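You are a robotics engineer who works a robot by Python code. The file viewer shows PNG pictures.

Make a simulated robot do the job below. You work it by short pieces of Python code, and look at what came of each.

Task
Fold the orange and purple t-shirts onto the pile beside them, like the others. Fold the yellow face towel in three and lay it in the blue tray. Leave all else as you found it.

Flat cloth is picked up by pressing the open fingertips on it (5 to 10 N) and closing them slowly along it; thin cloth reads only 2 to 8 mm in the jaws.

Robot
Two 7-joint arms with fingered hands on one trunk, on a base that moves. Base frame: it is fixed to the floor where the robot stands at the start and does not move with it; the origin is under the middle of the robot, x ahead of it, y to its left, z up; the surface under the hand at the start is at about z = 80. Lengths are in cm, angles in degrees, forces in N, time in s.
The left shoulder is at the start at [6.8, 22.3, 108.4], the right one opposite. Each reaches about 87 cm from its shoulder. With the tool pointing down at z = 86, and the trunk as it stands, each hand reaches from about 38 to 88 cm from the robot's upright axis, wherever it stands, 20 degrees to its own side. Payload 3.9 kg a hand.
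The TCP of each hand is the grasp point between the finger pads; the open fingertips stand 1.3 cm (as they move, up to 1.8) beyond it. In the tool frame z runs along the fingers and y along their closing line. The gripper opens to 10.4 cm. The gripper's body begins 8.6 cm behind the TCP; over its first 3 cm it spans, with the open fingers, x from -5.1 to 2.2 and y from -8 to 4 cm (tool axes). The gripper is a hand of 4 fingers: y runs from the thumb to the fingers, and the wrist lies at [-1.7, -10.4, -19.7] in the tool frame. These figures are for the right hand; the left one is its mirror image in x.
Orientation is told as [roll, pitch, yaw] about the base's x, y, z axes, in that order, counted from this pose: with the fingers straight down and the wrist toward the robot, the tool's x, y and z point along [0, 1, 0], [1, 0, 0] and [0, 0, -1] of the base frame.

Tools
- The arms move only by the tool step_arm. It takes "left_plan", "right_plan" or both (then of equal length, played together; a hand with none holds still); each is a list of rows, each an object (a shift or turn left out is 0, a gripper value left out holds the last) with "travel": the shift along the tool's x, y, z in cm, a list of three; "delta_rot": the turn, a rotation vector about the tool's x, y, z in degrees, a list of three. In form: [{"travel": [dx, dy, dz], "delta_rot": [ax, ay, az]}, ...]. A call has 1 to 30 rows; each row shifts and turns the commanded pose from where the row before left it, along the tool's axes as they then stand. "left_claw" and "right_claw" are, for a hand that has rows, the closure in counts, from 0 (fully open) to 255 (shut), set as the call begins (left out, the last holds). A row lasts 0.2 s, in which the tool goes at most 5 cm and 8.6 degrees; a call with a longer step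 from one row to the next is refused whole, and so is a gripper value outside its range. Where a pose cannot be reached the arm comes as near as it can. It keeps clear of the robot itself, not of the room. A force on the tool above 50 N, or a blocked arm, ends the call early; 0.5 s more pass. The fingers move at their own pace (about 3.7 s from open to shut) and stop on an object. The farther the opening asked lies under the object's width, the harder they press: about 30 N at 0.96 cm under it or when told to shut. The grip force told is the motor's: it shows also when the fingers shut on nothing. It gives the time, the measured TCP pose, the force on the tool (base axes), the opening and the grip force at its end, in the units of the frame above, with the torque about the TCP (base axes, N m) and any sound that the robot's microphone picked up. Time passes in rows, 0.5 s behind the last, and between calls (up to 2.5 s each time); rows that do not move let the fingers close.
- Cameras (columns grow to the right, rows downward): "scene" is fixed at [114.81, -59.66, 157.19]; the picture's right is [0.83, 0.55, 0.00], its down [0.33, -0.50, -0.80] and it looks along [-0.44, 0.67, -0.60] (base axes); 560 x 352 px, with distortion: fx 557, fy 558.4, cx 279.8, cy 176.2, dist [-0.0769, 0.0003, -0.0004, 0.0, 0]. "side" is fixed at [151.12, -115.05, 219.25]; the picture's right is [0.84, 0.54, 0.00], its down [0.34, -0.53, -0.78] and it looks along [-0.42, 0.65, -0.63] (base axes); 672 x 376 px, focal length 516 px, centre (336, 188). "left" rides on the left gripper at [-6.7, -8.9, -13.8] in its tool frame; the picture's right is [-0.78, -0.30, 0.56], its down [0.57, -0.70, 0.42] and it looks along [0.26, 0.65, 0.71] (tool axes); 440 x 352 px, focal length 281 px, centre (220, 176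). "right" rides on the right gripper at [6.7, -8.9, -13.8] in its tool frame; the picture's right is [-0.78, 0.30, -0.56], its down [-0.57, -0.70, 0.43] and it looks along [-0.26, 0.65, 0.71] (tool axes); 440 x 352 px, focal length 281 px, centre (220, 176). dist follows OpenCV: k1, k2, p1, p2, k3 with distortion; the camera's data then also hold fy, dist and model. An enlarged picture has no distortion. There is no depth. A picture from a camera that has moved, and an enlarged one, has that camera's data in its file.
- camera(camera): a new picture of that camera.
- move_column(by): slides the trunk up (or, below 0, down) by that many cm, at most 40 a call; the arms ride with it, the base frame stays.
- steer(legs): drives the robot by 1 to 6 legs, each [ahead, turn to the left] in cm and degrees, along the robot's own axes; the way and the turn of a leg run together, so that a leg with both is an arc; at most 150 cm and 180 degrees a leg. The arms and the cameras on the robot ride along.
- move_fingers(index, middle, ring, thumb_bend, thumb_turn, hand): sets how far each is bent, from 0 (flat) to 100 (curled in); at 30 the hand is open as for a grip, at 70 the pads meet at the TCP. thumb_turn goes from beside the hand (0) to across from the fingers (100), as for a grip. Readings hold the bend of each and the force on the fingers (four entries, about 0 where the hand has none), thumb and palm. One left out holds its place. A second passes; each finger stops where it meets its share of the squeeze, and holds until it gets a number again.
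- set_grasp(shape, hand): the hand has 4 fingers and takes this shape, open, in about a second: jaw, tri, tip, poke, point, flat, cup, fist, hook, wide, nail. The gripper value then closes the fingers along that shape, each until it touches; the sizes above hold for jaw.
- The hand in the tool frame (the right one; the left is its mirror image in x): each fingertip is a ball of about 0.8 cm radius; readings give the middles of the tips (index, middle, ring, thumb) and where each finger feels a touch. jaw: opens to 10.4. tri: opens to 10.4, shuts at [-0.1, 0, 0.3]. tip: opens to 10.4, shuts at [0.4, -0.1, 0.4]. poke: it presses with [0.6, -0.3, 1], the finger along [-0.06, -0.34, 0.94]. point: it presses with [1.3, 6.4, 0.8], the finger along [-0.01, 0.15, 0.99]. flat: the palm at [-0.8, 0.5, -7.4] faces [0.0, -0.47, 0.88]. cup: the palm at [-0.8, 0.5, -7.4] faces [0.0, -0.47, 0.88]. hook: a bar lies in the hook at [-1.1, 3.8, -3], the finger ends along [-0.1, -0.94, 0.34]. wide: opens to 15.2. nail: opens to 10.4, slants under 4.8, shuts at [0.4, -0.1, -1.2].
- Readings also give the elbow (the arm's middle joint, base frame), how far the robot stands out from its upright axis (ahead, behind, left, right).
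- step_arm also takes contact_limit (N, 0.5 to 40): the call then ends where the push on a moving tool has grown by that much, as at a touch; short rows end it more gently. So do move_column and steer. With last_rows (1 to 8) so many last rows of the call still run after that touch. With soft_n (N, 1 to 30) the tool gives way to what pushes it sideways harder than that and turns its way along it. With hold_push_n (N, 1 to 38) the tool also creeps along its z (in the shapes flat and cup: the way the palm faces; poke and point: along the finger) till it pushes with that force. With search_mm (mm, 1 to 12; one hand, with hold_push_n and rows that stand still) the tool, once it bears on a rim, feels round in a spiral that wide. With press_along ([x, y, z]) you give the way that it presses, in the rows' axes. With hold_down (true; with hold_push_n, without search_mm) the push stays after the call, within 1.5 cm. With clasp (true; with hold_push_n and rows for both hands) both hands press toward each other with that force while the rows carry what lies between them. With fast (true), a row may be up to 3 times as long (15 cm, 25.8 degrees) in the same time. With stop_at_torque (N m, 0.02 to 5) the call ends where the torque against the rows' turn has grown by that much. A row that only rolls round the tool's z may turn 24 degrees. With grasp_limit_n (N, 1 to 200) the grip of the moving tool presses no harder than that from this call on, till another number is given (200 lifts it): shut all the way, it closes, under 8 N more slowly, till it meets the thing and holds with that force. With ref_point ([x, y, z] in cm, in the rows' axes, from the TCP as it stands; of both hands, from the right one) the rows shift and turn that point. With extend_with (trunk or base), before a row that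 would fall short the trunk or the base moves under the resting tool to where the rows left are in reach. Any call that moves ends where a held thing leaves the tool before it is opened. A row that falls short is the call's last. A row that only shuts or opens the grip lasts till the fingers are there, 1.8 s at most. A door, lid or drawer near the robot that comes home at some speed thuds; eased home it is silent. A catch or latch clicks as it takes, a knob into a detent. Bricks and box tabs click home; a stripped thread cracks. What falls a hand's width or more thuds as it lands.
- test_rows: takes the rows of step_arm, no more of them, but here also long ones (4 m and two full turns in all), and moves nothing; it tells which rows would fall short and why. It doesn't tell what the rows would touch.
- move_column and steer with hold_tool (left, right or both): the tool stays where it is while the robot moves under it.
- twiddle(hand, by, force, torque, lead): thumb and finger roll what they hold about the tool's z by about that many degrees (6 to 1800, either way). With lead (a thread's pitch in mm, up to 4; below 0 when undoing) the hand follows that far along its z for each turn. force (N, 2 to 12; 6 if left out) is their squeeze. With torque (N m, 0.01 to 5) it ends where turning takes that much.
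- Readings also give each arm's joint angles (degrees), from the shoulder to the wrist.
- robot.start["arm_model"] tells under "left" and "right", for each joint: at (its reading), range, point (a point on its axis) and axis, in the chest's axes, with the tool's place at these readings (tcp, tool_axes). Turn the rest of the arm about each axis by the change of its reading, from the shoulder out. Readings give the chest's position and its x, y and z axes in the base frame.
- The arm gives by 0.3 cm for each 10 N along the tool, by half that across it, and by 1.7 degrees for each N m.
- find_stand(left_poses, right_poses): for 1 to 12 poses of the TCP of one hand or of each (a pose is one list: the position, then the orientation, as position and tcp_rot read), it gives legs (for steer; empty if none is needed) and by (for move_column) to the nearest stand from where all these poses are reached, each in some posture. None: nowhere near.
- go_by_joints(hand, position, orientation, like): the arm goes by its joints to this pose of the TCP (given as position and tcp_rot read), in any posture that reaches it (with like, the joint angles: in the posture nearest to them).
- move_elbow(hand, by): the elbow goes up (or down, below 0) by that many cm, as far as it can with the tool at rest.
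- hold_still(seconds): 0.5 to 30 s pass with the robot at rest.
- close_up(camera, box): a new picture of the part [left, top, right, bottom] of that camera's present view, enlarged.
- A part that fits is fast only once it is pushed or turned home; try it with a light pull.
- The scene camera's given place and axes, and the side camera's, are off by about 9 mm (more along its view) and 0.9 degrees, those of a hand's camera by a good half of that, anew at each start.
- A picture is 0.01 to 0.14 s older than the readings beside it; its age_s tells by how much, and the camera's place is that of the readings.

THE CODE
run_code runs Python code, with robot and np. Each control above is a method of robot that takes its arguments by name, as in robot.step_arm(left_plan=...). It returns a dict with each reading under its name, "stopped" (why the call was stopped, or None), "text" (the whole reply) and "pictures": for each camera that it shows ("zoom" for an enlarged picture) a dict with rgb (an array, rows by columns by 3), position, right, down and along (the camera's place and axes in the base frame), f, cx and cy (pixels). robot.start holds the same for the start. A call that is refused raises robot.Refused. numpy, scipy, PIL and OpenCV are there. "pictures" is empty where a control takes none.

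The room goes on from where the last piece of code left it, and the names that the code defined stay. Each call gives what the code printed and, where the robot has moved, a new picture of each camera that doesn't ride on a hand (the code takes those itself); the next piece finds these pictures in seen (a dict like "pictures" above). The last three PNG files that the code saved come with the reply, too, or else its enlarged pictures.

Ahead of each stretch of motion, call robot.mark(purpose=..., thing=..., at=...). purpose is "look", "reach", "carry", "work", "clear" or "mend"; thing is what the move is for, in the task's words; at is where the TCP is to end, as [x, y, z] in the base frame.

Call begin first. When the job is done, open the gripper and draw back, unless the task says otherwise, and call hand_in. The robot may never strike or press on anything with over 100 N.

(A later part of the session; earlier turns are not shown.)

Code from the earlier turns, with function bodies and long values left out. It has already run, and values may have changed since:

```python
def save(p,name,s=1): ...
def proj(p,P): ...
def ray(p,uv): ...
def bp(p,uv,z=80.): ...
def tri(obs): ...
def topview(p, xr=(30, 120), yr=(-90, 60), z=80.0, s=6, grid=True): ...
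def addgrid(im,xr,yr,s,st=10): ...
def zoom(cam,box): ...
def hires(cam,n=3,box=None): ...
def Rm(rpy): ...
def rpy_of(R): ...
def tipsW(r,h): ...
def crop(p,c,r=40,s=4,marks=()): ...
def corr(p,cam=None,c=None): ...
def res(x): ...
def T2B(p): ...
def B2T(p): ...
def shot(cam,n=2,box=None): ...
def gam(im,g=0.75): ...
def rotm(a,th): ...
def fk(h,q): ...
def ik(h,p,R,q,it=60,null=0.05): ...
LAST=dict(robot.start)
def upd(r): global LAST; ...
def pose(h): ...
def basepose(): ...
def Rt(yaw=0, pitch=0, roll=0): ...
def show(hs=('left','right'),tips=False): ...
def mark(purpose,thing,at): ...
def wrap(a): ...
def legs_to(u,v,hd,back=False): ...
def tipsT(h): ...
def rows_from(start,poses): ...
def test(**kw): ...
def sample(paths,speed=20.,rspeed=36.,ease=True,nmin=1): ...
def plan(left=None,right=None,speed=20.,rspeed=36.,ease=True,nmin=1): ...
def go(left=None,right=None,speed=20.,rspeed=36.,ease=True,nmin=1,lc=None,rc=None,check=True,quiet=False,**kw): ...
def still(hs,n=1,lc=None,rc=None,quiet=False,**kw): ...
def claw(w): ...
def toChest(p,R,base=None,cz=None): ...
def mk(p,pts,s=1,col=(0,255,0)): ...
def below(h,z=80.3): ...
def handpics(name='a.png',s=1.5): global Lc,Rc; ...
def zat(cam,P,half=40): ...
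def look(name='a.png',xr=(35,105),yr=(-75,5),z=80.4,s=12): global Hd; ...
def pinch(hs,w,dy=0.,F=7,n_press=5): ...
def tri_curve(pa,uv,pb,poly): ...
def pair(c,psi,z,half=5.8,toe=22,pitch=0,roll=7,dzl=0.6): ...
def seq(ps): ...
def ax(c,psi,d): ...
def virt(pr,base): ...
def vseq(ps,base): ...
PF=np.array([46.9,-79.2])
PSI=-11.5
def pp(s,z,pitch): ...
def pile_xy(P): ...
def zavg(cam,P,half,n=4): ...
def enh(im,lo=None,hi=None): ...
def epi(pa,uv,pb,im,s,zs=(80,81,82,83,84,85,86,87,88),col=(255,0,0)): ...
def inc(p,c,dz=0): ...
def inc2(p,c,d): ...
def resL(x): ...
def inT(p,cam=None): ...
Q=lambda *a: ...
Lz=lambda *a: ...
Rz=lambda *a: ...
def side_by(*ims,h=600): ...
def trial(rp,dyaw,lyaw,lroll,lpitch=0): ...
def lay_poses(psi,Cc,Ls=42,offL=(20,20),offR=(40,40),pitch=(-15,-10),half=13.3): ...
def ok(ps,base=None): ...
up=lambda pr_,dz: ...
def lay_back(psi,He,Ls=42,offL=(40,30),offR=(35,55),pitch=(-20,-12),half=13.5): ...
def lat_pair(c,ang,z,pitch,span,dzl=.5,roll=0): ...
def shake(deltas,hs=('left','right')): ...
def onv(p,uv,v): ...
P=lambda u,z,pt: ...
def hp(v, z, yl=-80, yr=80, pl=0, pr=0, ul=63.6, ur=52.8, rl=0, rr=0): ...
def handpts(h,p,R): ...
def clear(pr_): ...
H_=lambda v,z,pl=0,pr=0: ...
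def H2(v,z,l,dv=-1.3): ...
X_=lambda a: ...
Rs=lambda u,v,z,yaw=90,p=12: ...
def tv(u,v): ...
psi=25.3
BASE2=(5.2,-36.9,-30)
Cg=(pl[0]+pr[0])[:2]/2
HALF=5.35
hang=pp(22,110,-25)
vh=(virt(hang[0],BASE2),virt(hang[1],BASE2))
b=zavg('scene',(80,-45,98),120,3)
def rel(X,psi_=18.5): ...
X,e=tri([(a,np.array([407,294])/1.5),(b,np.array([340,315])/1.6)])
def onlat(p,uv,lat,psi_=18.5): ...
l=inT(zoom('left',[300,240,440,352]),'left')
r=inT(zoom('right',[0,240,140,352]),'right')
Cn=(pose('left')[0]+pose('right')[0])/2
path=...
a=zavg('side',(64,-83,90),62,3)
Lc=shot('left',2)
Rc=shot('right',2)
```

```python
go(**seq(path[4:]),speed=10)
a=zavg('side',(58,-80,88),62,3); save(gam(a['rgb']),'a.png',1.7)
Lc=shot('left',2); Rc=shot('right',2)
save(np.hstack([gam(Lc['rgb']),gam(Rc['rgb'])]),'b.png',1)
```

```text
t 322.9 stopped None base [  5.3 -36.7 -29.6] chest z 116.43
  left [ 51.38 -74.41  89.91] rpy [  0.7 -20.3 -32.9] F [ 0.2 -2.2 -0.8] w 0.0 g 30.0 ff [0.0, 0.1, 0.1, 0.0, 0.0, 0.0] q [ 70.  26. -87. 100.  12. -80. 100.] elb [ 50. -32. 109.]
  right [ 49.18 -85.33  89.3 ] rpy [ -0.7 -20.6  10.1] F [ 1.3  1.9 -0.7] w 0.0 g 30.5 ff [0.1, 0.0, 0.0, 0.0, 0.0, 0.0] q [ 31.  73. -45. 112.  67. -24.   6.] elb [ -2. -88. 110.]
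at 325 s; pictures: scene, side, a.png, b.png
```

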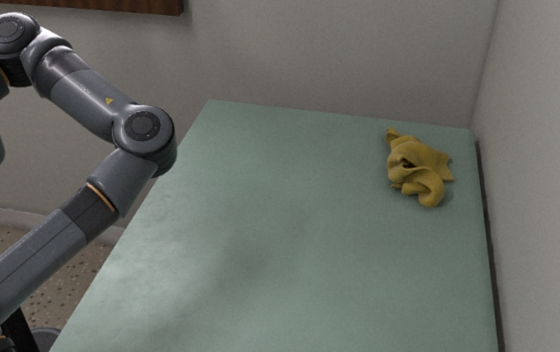

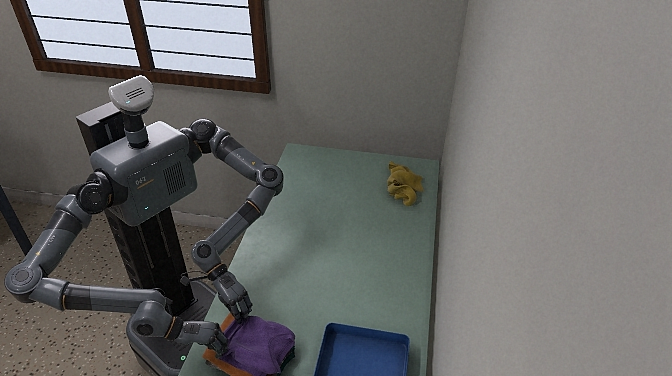

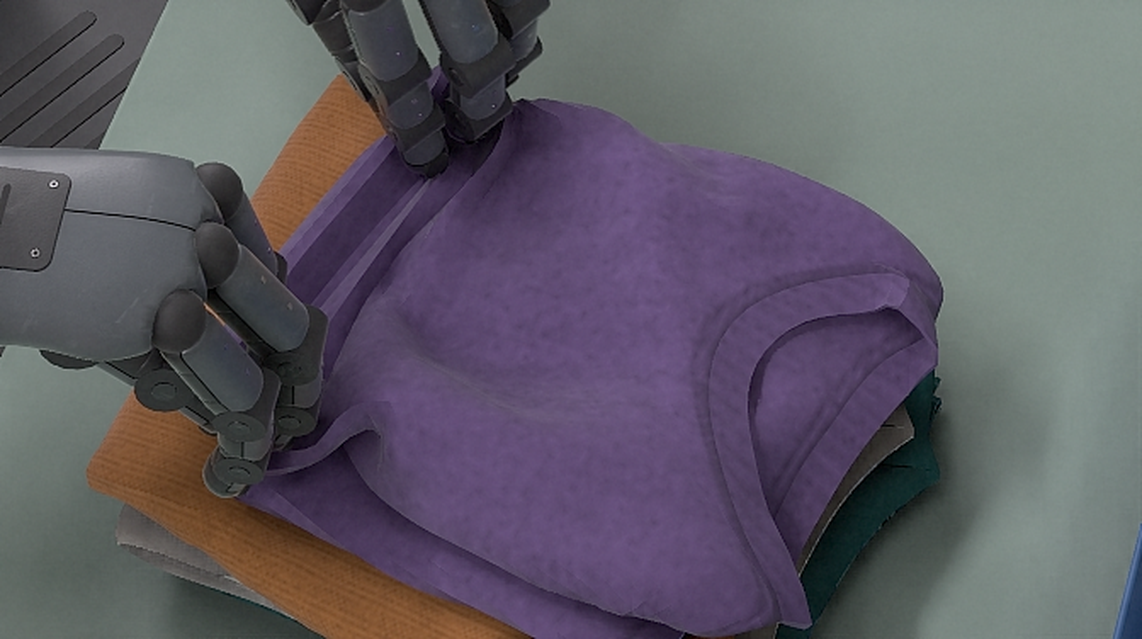

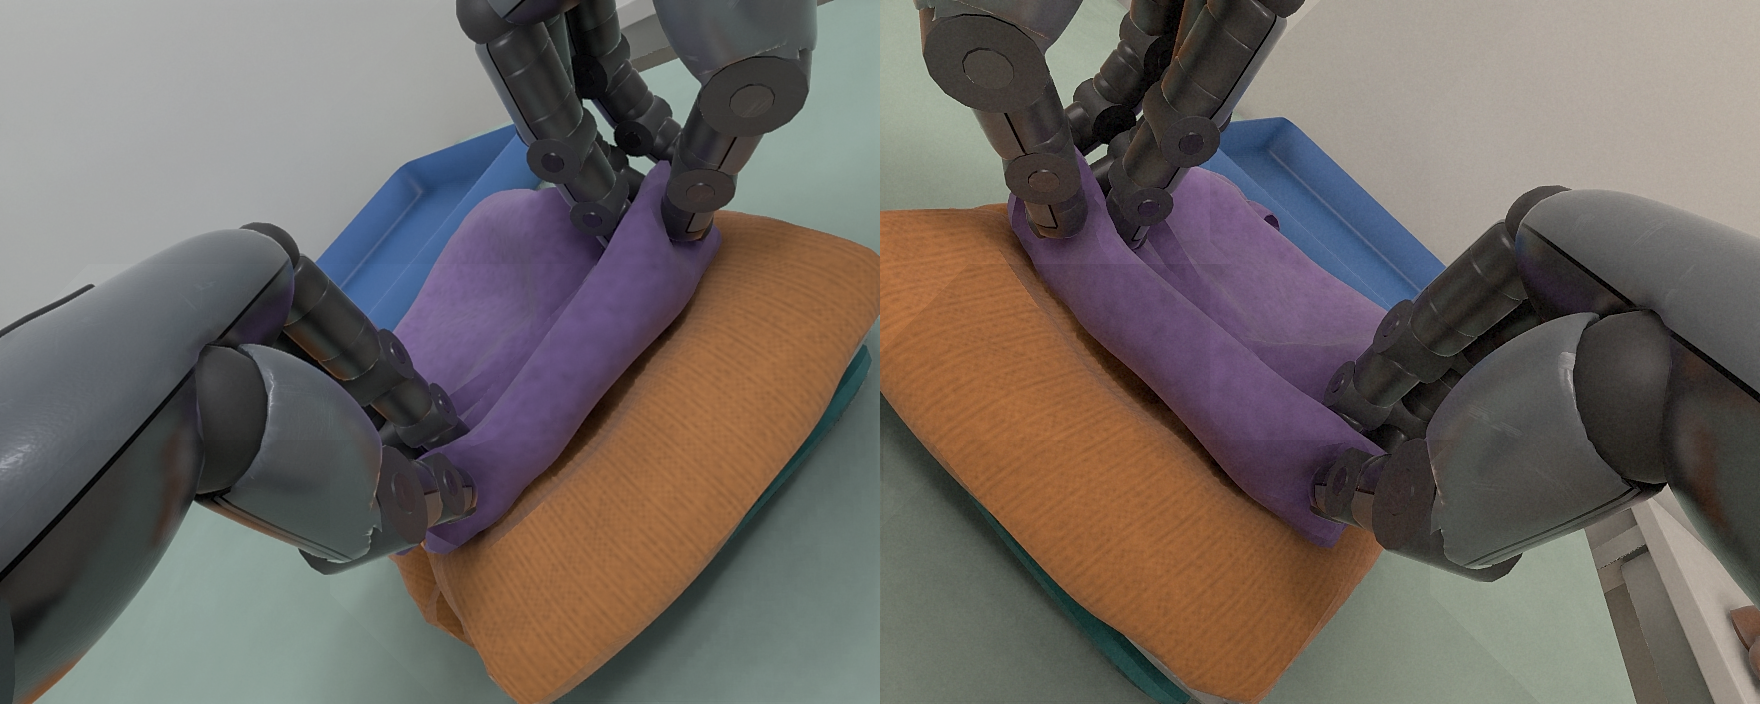

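```python
def P_(X): return np.r_[pile_xy(X),np.round(X[2],1)]
X,e=tri([(a,np.array([910,278])/1.7),(Rc,(397,216))]); print('purple collar L tip',P_(X),np.round(e,2))
X,e=tri([(a,np.array([88,472])/1.7),(Lc,(878,252)),(Rc,(380,700))]); print('orange near R',P_(X),np.round(e,2))
X,e=tri([(a,np.array([88,472])/1.7),(Lc,(878,252))]); print('orange near R',P_(X),np.round(e,2))
X,e=tri([(a,np.array([342,76])/1.7),(Lc,(530,700))]); print('orange near L',P_(X),np.round(e,2))
for n,uv,z in [('purple collar R tip',(808,622),86),('purple far L',(942,290),86),('purple far L2',(937,365),85.5),('grey tip',(912,432),83),('teal tip',(938,475),81),('grey near R',(118,535),82.5)]:
    print(n,P_(bp(a,np.array(uv)/1.7,z)))
l=inT(zoom('left',[150,220,330,352]),'left'); r=inT(zoom('right',[130,220,310,352]),'right')
save(side_by(gam(l['rgb']),gam(r['rgb']),h=560),'c.png')
b=zavg('side',(66,-83,84),30,4); save(gam(b['rgb']),'b.png',1.5)
```

```text
purple collar L tip [20.3  6.7 87.2] [0.69 0.69]
orange near R [-1.3 -8.3 86. ] [0.17 0.42 0.44]
orange near R [-1.1 -8.5 86.3] [0.1 0.1]
orange near L [-1.8  8.  85.9] [0.12 0.12]
purple collar R tip [22.3 -4.2 86. ]
purple far L [20.9  8.2 86. ]
purple far L2 [21.8  5.9 85.5]
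grey tip [21.3  4.8 83. ]
teal tip [22.1  4.8 81. ]
grey near R [-0.8 -8.1 82.5]
at 328 s; pictures: c.png, b.png
```

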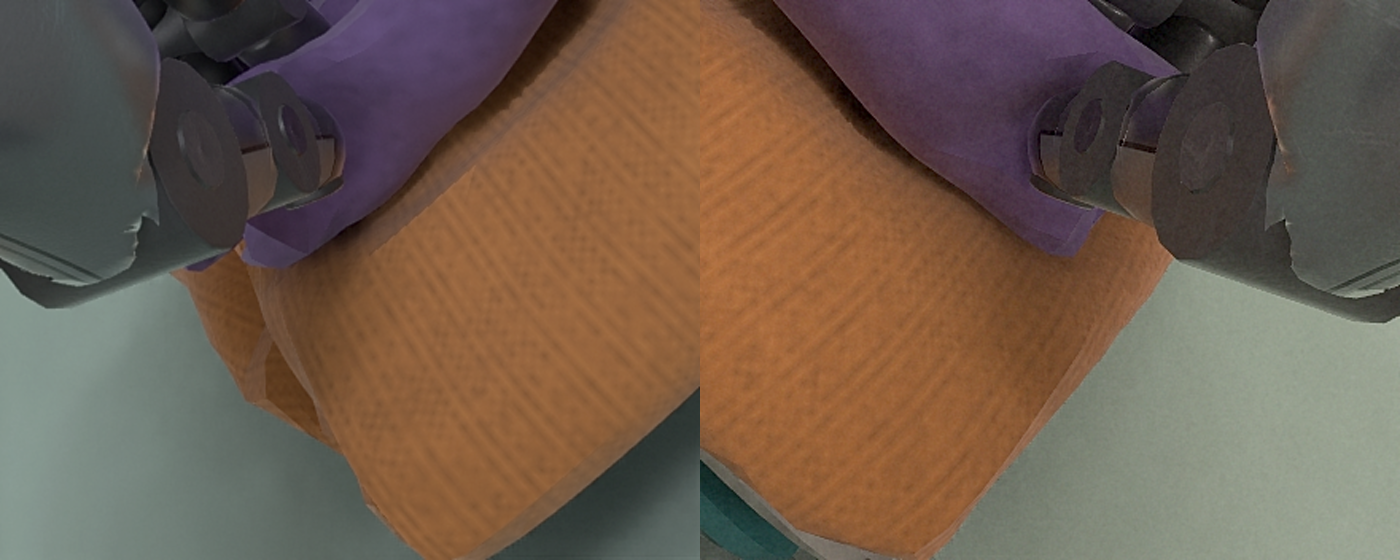

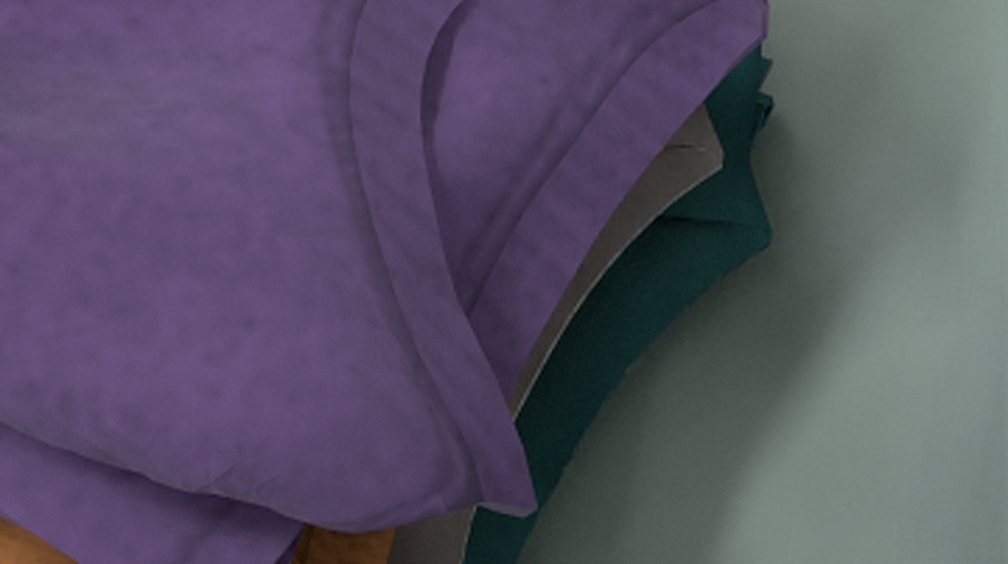

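```python
go(**seq([pp(1.9,88.7,-24)]),speed=5,quiet=True)
mark('clear','purple t-shirt: let go on the pile',pp(-4,96,-14)[1][0])
go(**seq([pp(0.9,88.8,-19),pp(-0.8,89.0,-14)]),speed=3,nmin=6,lc=claw(2.8),rc=claw(2.8),quiet=True)
def pw(s,z,pitch,half): return pair(ax(PF,PSI,s),PSI,z,half=half,toe=20,pitch=pitch)
go(**seq([pw(-3.2,89.8,-14,5.7),pw(-3.8,94,-14,7),pw(-2,101,-12,11)]),speed=12)
a=zavg('side',(57,-80,86),58,4); save(gam(a['rgb']),'a.png',1.7)
Lc=shot('left',2); Rc=shot('right',2)
save(np.hstack([gam(Lc['rgb']),gam(Rc['rgb'])]),'b.png',1)
```

```text
t 335.3 stopped None base [  5.3 -36.7 -29.6] chest z 116.41
  left [ 47.11 -68.06 101.63] rpy [ -3.  -11.5 -31.8] F [-0.1  0.1 -0.9] w 3.06 g 0.0 ff [0.0, 0.1, 0.0, 0.0, 0.0, 0.0] q [ 72.  37. -70. 124.  32. -95.  94.] elb [ 52. -27. 113.]
  right [ 42.82 -89.54 100.96] rpy [  2.6 -11.3   9.2] F [ 0.4  0.3 -0.3] w 2.99 g 0.0 ff [0.0, 0.1, 0.1, 0.1, 0.0, 0.1] q [ 37.  91. -34. 115. 103. -42.  -7.] elb [ -5. -88. 119.]
at 335 s; pictures: scene, side, a.png, b.png
```

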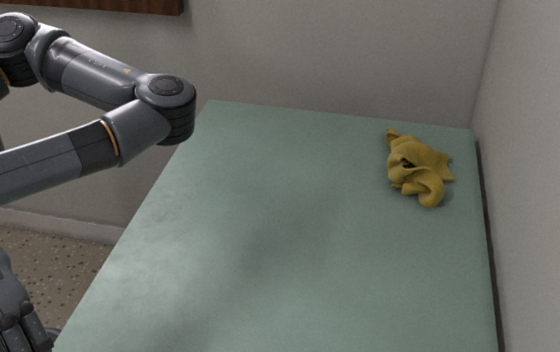

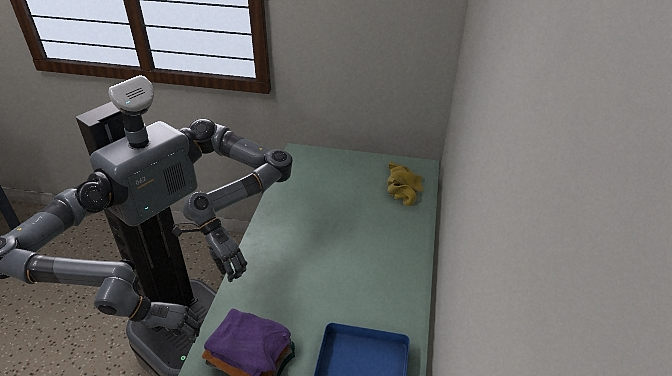

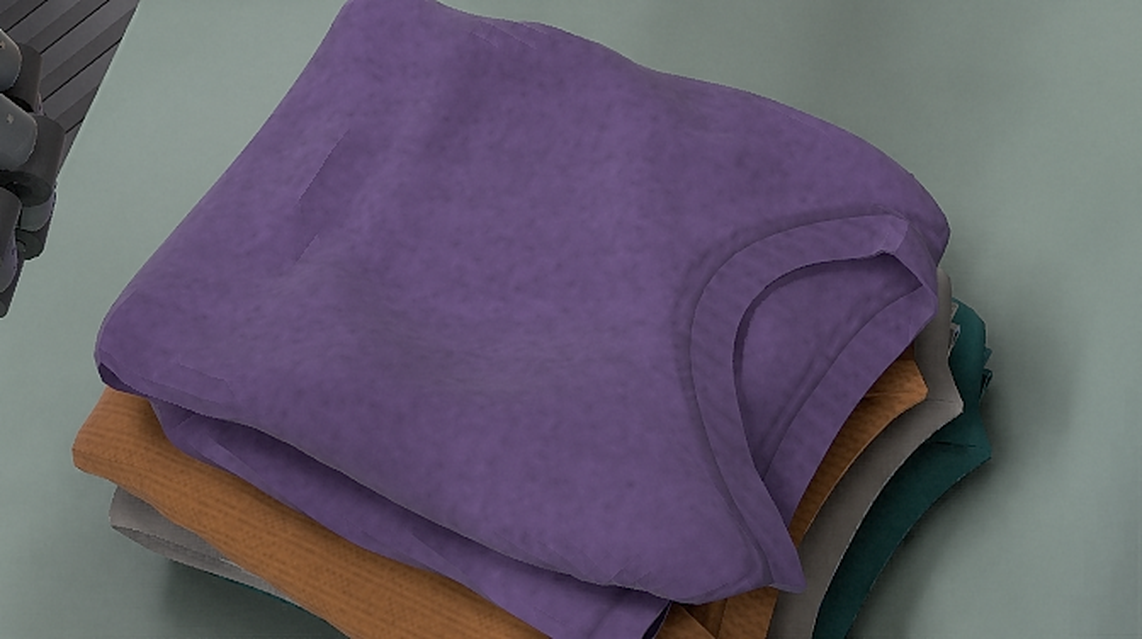

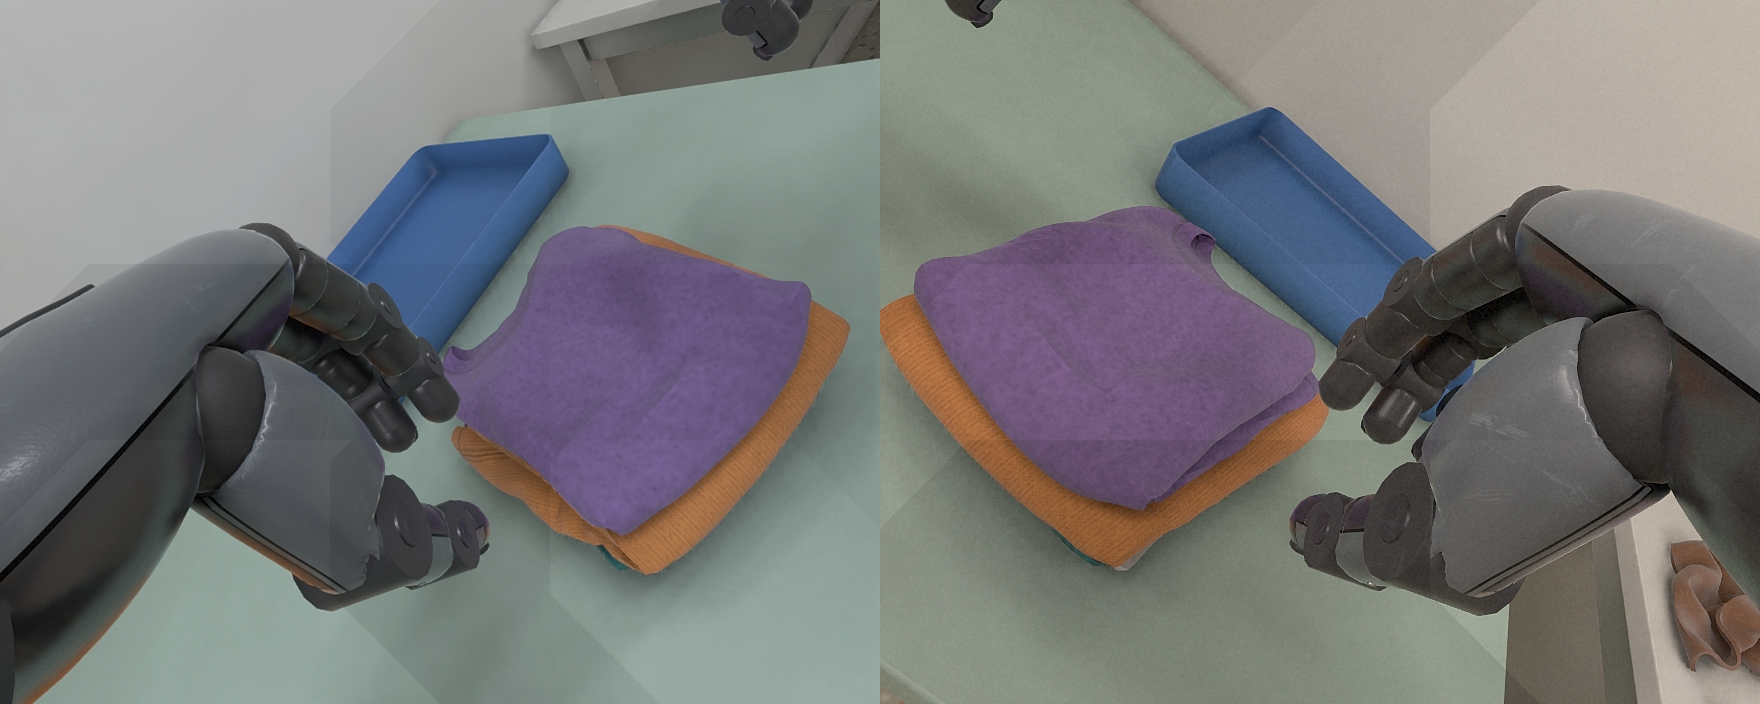

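```python
for n,obs in dict(nearR=[(a,np.array([97,358])/1.7),(Lc,(810,287)),(Rc,(263,508))],nearL=[(Lc,(625,533)),(Rc,(36,275))],collarL=[(a,np.array([905,222])/1.7),(Lc,(450,348)),(Rc,(333,238))],oR=[(a,np.array([73,462])/1.7),(Lc,(849,325)),(Rc,(243,566))]).items():
    X,e=tri(obs); print(n,P_(X),np.round(e,2))
tw=zavg('scene',(95,12,83),56,6); ts=zavg('side',(95,12,83),34,6)
save(gam(tw['rgb']),'a.png',2); save(gam(ts['rgb']),'b.png',1.7)
save(gam(topview(tw,xr=(80,112),yr=(-8,34),s=24,z=81.5)),'c.png')
```

```text
nearR [-0.8 -7.3 89.5] [0.25 0.26 0.32]
nearL [-1.6  7.6 88.9] [0.02 0.02]
collarL [18.8  5.8 88.4] [0.89 0.25 0.83]
oR [-1.4 -8.5 85.5] [0.12 0.1  0.13]
code7:10: RuntimeWarning: invalid value encountered in power
  def gam(im,g=0.75): return np.clip((im/255.)**g*255,0,255).astype(np.uint8)
code7:10: RuntimeWarning: invalid value encountered in cast
  def gam(im,g=0.75): return np.clip((im/255.)**g*255,0,255).astype(np.uint8)
at 335 s; pictures: a.png, b.png, c.png
```

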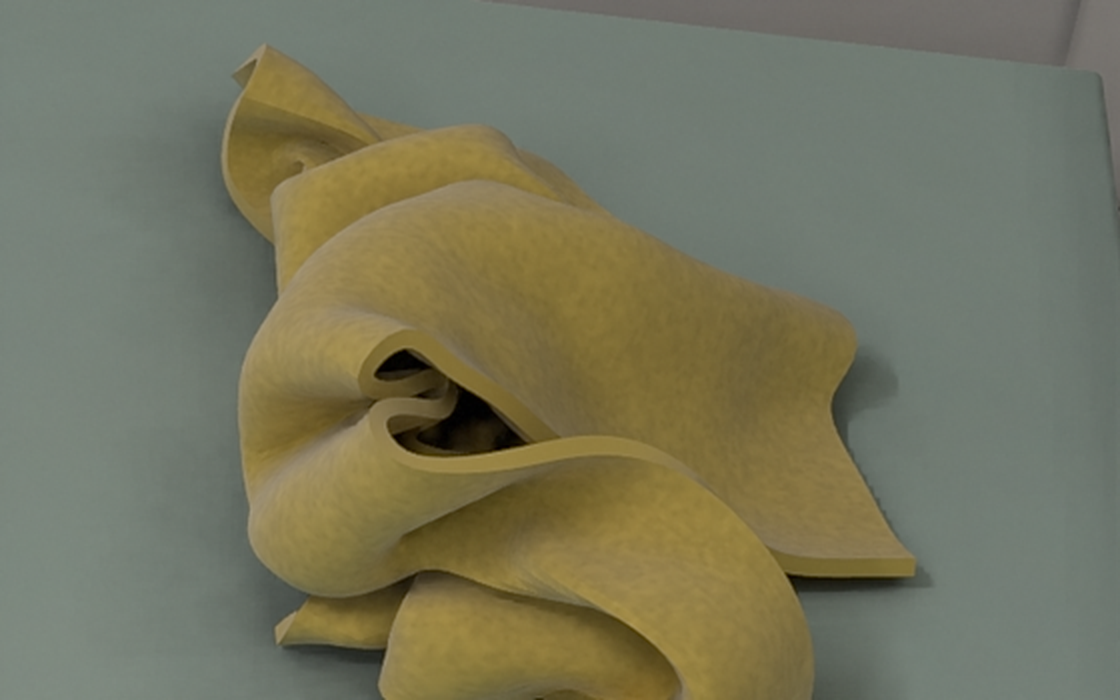

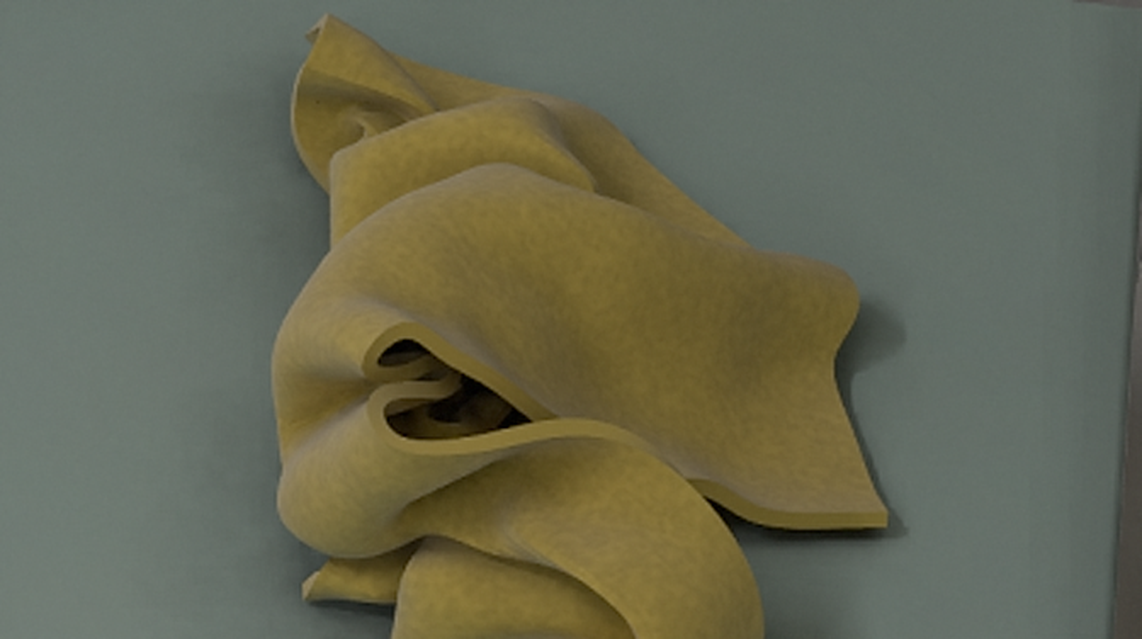

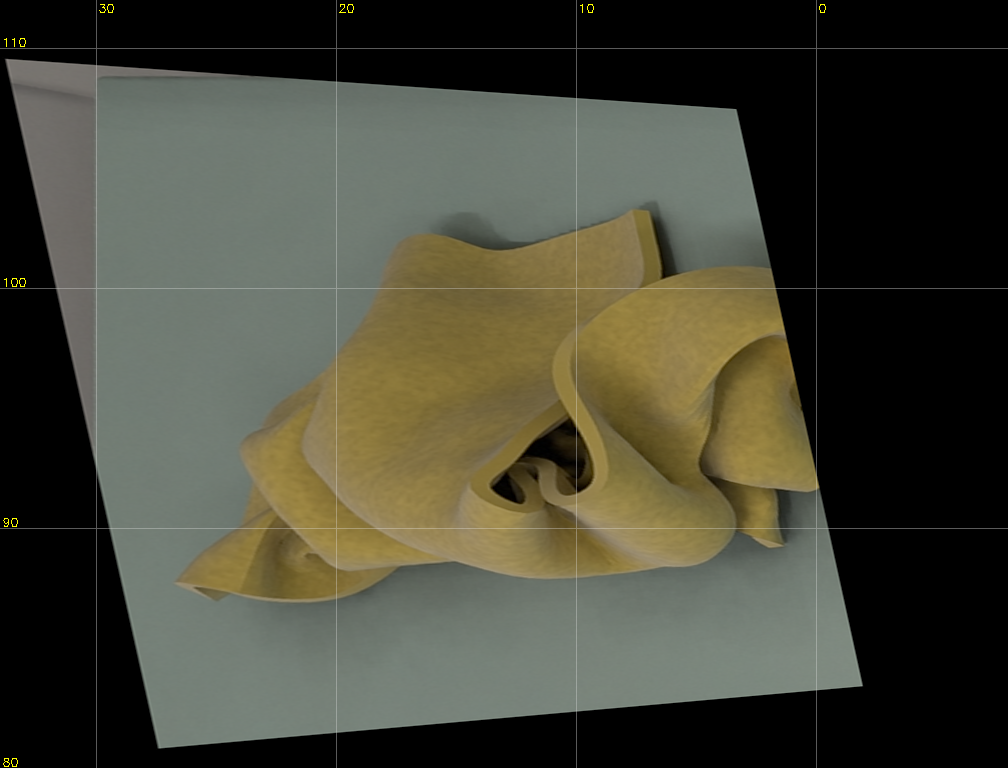

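```python
def gam(im,g=0.75): return np.clip((np.clip(im,0,None)/255.)**g*255,0,255).astype(np.uint8)
def enhy(im,k=1.45): return np.clip((np.clip(np.asarray(im,float),0,None)*k/255.)**.8*255,0,255).astype(np.uint8)
tw2=zavg('scene',(95,3,82),47,8); ts2=zavg('side',(95,2,82),30,8)
save(enhy(tw2['rgb']),'a.png',2.2); save(enhy(ts2['rgb']),'b.png',1.9)
tw3=zavg('scene',(92,18,83),47,8); save(enhy(tw3['rgb']),'c.png',2.2)
```

```text
at 335 s; pictures: a.png, b.png, c.png
```

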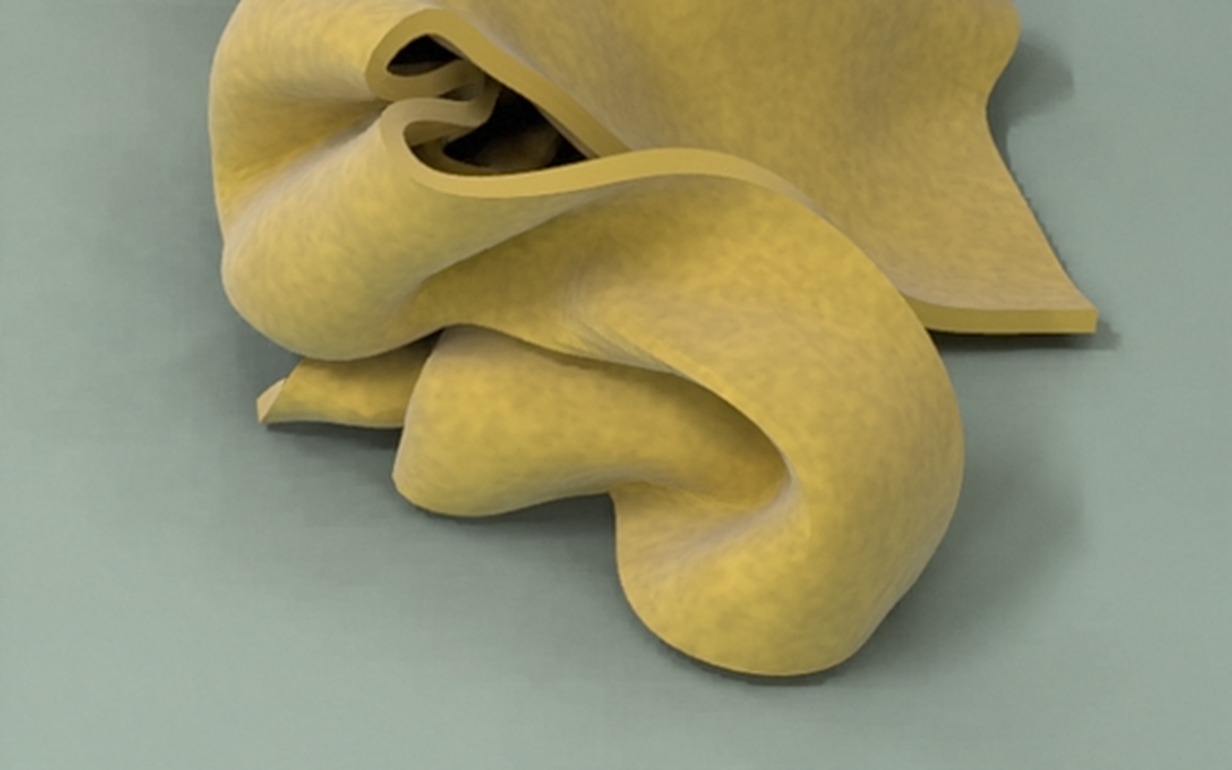

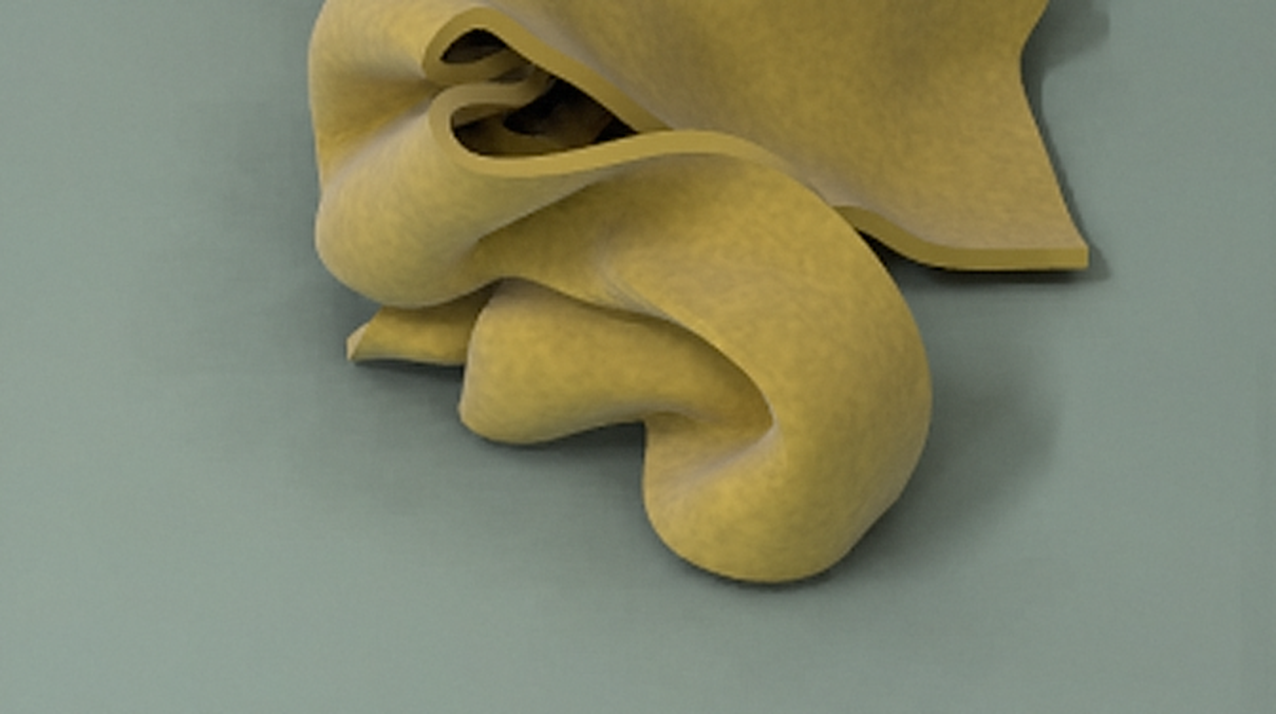

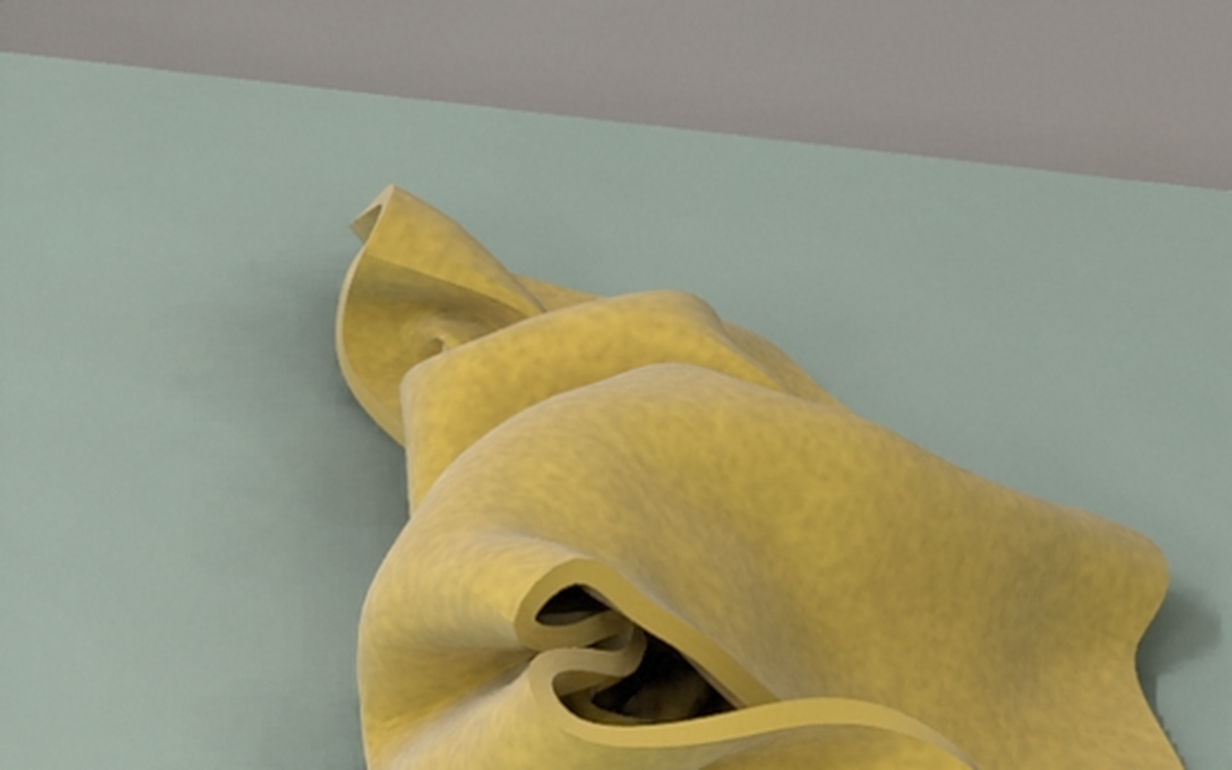

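```python
X,e=tri([(tw3,np.array([392,185])/2.2),(ts,np.array([326,15])/1.7)]); print('C apex',np.round(X,1),np.round(e,2))
X,e=tri([(tw3,np.array([350,222])/2.2),(ts,np.array([307,35])/1.7)]); print('C tip',np.round(X,1),np.round(e,2))
for z in (82,83,84,85): print(z,np.round(bp(tw3,np.array([392,185])/2.2,z),1))
Cc=np.array([87.3,24,83.])
for yaw in (0,20,35,50):
    for pit in (-15,-30):
        r=robot.test_rows(left_plan=rows_from(pose('left'),[(np.array([60,-30,102.]),Rt(0,-15)),(np.array([76,12,97.]),Rt(yaw,pit)),(Cc,Rt(yaw,pit))]))
        print(yaw,pit,r['text'][:330].replace('\n',' | '))
print(LAST['chest position'],robot.start.get('chest position'))
```

```text
C apex [87.6 21.9 84.4] [0. 0.]
C tip [87.  24.1 82.1] [0.04 0.04]
82 [87.7 25.9 82. ]
83 [87.6 24.2 83. ]
84 [87.6 22.6 84. ]
85 [87.6 20.9 85. ]
0 -15 left hand would fall short: row 2, 3 (row 2: the arm would meet the robot's body; short by 44.7 cm and 0.0 degrees; no clear posture reaches the last pose from here; with extend_with the robot looks for a place from which the rows are in reach) | left fingertips at the last pose, as now bent (base frame): [[74.6, 54.9, 83.5], [73.
0 -30 left hand would fall short: row 2, 3 (row 2: the arm would meet the robot's body; short by 44.9 cm and 15.0 degrees; no clear posture reaches the last pose from here; with extend_with the robot looks for a place from which the rows are in reach) | left fingertips at the last pose, as now bent (base frame): [[74.5, 54.8, 84.0], [73
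20 -15 left hand would fall short: row 3 (row 3: the arm is stretched; short by 3.1 cm and 0.0 degrees; no clear posture reaches the last pose from here; with extend_with the robot looks for a place from which the rows are in reach) | left fingertips at the last pose, as now bent (base frame): [[74.4, 55.7, 83.5], [73.1, 57.2, 83.6], [71
20 -30 left hand would fall short: row 2, 3 (row 2: the arm would meet the robot's body; short by 44.7 cm and 24.0 degrees; the last pose is in reach with the trunk moved by -5.0 cm; with extend_with the robot looks for a place from which the rows are in reach) | left fingertips at the last pose, as now bent (base frame): [[74.4, 55.6, 8
35 -15 left hand would fall short: row 3 (row 3: the arm is stretched; short by 2.0 cm and 0.0 degrees; the last pose is in reach with the trunk moved by -10.0 cm; with extend_with the robot looks for a place from which the rows are in reach) | left fingertips at the last pose, as now bent (base frame): [[74.2, 56.2, 83.5], [72.5, 57.3, 
35 -30 every row is in reach | left fingertips at the last pose, as now bent (base frame): [[74.1, 56.1, 84.0], [72.4, 57.2, 84.1], [70.6, 58.2, 84.4], [71.2, 53.3, 81.9]]
50 -15 left hand would fall short: row 3 (row 3: the arm is stretched; short by 2.6 cm and 0.0 degrees; the last pose is in reach with the trunk moved by -10.0 cm; with extend_with the robot looks for a place from which the rows are in reach) | left fingertips at the last pose, as now bent (base frame): [[73.7, 56.7, 83.5], [71.8, 57.3, 
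50 -30 left hand would fall short: row 3 (row 3: the arm is stretched; short by 0.5 cm and 0.0 degrees; another posture of the arm reaches the last pose; with extend_with the robot looks for a place from which the rows are in reach) | left fingertips at the last pose, as now bent (base frame): [[73.7, 56.6, 84.0], [71.8, 57.2, 84.1], [69
[18.61, -32.11, 116.41] [0.0, 0.0, 108.36]
at 335 s; pictures: scene, side
```

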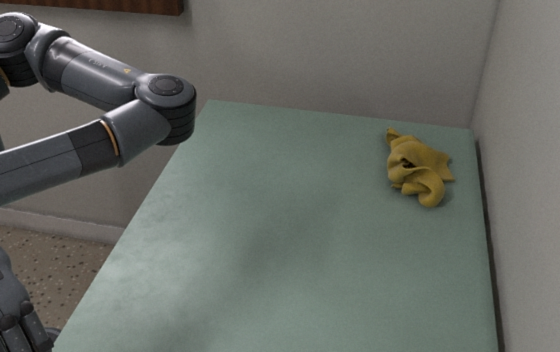

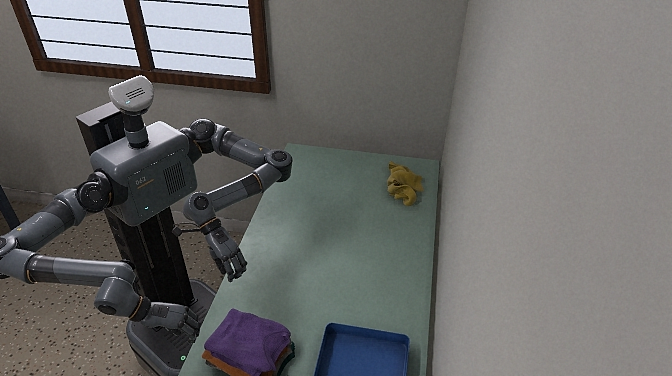

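```python
BASE3=(12.3,-36.7,0)
hv=(np.array([79.5,18.5,93.]),Rt(28,-25))
w=[(np.array([70,-15,101.]),Rt(10,-18)),hv,(Cc,Rt(28,-28))]
r=robot.test_rows(left_plan=rows_from(pose('left'),[virt(x,BASE3) for x in w])); print(r['text'][:200])
if r['text'].startswith('every'):
    mark('reach','yellow face towel: free corner',hv[0])
    upd(robot.steer(legs=[[0,29.6],[7,0]])); show()
    go(left=w[:2],speed=24,lc=claw(4.5))
    Lc=shot('left',2); save(enhy(Lc['rgb'],1.2),'a.png',1.3)
    l=inT(zoom('left',[190,60,400,228]),'left'); save(enhy(l['rgb'],1.2),'b.png',2.2)
```

```text
every row is in reach
left fingertips at the last pose, as now bent (base frame): [[103.4, 18.0, 83.8], [102.7, 19.8, 83.9], [101.9, 21.7, 84.1], [99.3, 17.4, 81.7]]
t 338.4 stopped None base [ 12.4 -37.    0.5] chest z 116.4
  left [ 64.15 -42.83 101.65] rpy [ -2.9 -11.5  -1.7] F [-0.4  0.5 -0.5] w 3.06 g 0.0 ff [0.0, 0.1, 0.0, 0.0, 0.0, 0.0] q [ 72.  37. -70. 123.  32. -95.  94.] elb [ 48.  -5. 113.]
  right [ 71.12 -63.61 101.07] rpy [  2.6 -11.4  39.2] F [0.4 0.5 0. ] w 2.99 g 0.0 ff [0.1, 0.2, 0.0, 0.1, 0.0, 0.0] q [ 37.  91. -34. 115. 103. -42.  -7.] elb [ 29. -87. 119.]
t 341.9 stopped None base [ 12.4 -37.    0.5] chest z 116.39
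  left [79.61 18.55 92.88] rpy [ -0.1 -24.9  27.7] F [-0.2 -0.3 -2.4] w 4.48 g 0.0 ff [0.0, 0.0, 0.0, 0.1, 0.1, 0.1] q [ 39.  85. -62.  87.  14. -34.  94.] elb [ 29.  13. 115.]
at 342 s; pictures: scene, side, a.png, b.png
```

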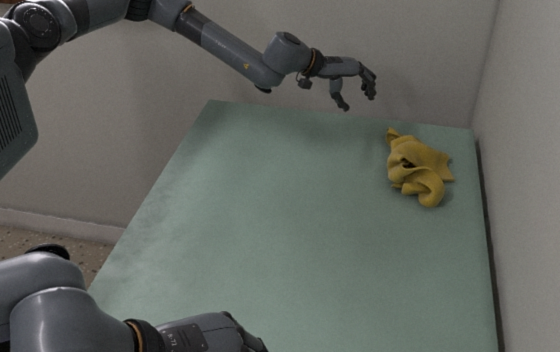

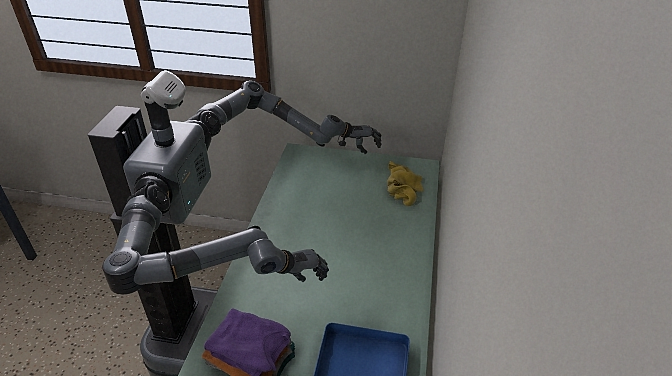

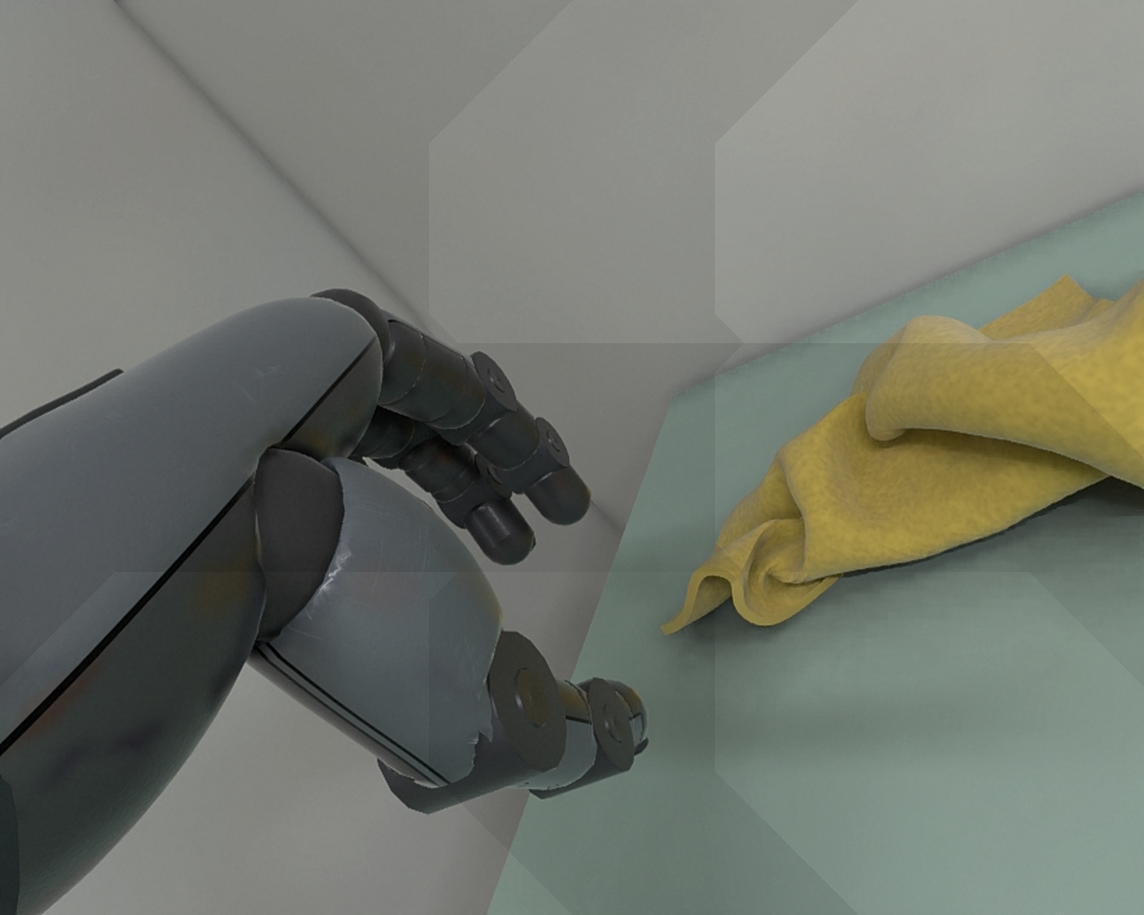

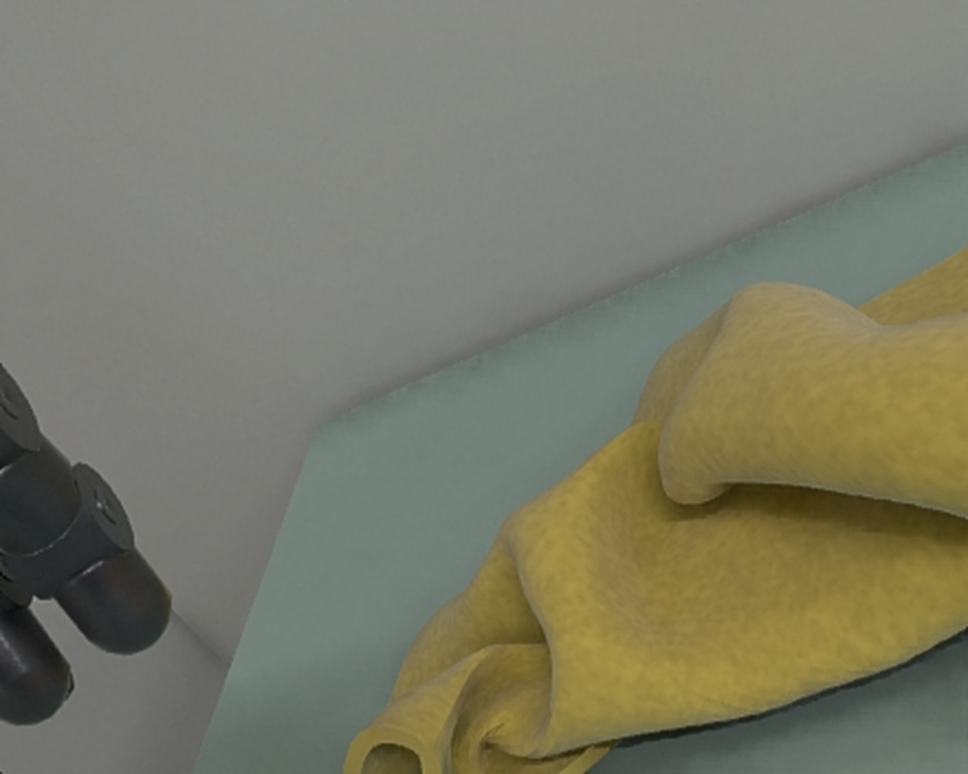

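```python
l=inT(zoom('left',[245,180,345,260]),'left'); li=enhy(l['rgb'],1.25)
save(li,'a.png',2.4)
s3=zavg('scene',(88,22,83),24,8); save(enhy(s3['rgb']),'b.png',2)
for n,(pl_,ps_) in dict(tip=((663,630),(350,222)),arch=((712,568),(392,185))).items():
    X,e=tri([(Lc,np.array(pl_)/1.3),(tw3,np.array(ps_)/2.2)]); print(n,np.round(X,1),np.round(e,2))
edge=np.array([(350,222),(392,185),(383,215),(365,245),(345,280),(338,320),(345,365),(370,410),(400,442)])/2.2
for uv in [(663,630),(685,620),(695,580),(712,568),(735,580),(742,605),(765,622),(800,608),(835,578)]:
    print(uv,tri_curve(Lc,np.array(uv)/1.3,tw3,edge))
```

```text
tip [87.1 25.2 81.9] [0.37 0.37]
arch [87.5 21.  84.9] [0.03 0.03]
(663, 630) (array([87.6, 25.8, 81.7]), 0.0, array([176.,  90.]))
(685, 620) (array([87.2, 23.8, 82.6]), 0.01, array([166.,  95.]))
(695, 580) (array([87.6, 22.2, 84.3]), 0.06, array([178.,  84.]))
(712, 568) (array([87.5, 21. , 84.9]), 0.01, array([177.,  85.]))
(735, 580) (array([86.9, 20. , 84.6]), 0.01, array([159., 101.]))
(742, 605) (array([87. , 20.7, 83.1]), 0.01, array([158., 125.]))
(765, 622) (array([87. , 20.4, 81.9]), 0.0, array([155., 153.]))
(800, 608) (array([87.3, 18.8, 82. ]), 0.0, array([160., 172.]))
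(835, 578) (array([87.3, 16.8, 83.2]), 0.0, array([161., 173.]))
at 342 s; pictures: a.png, b.png
```

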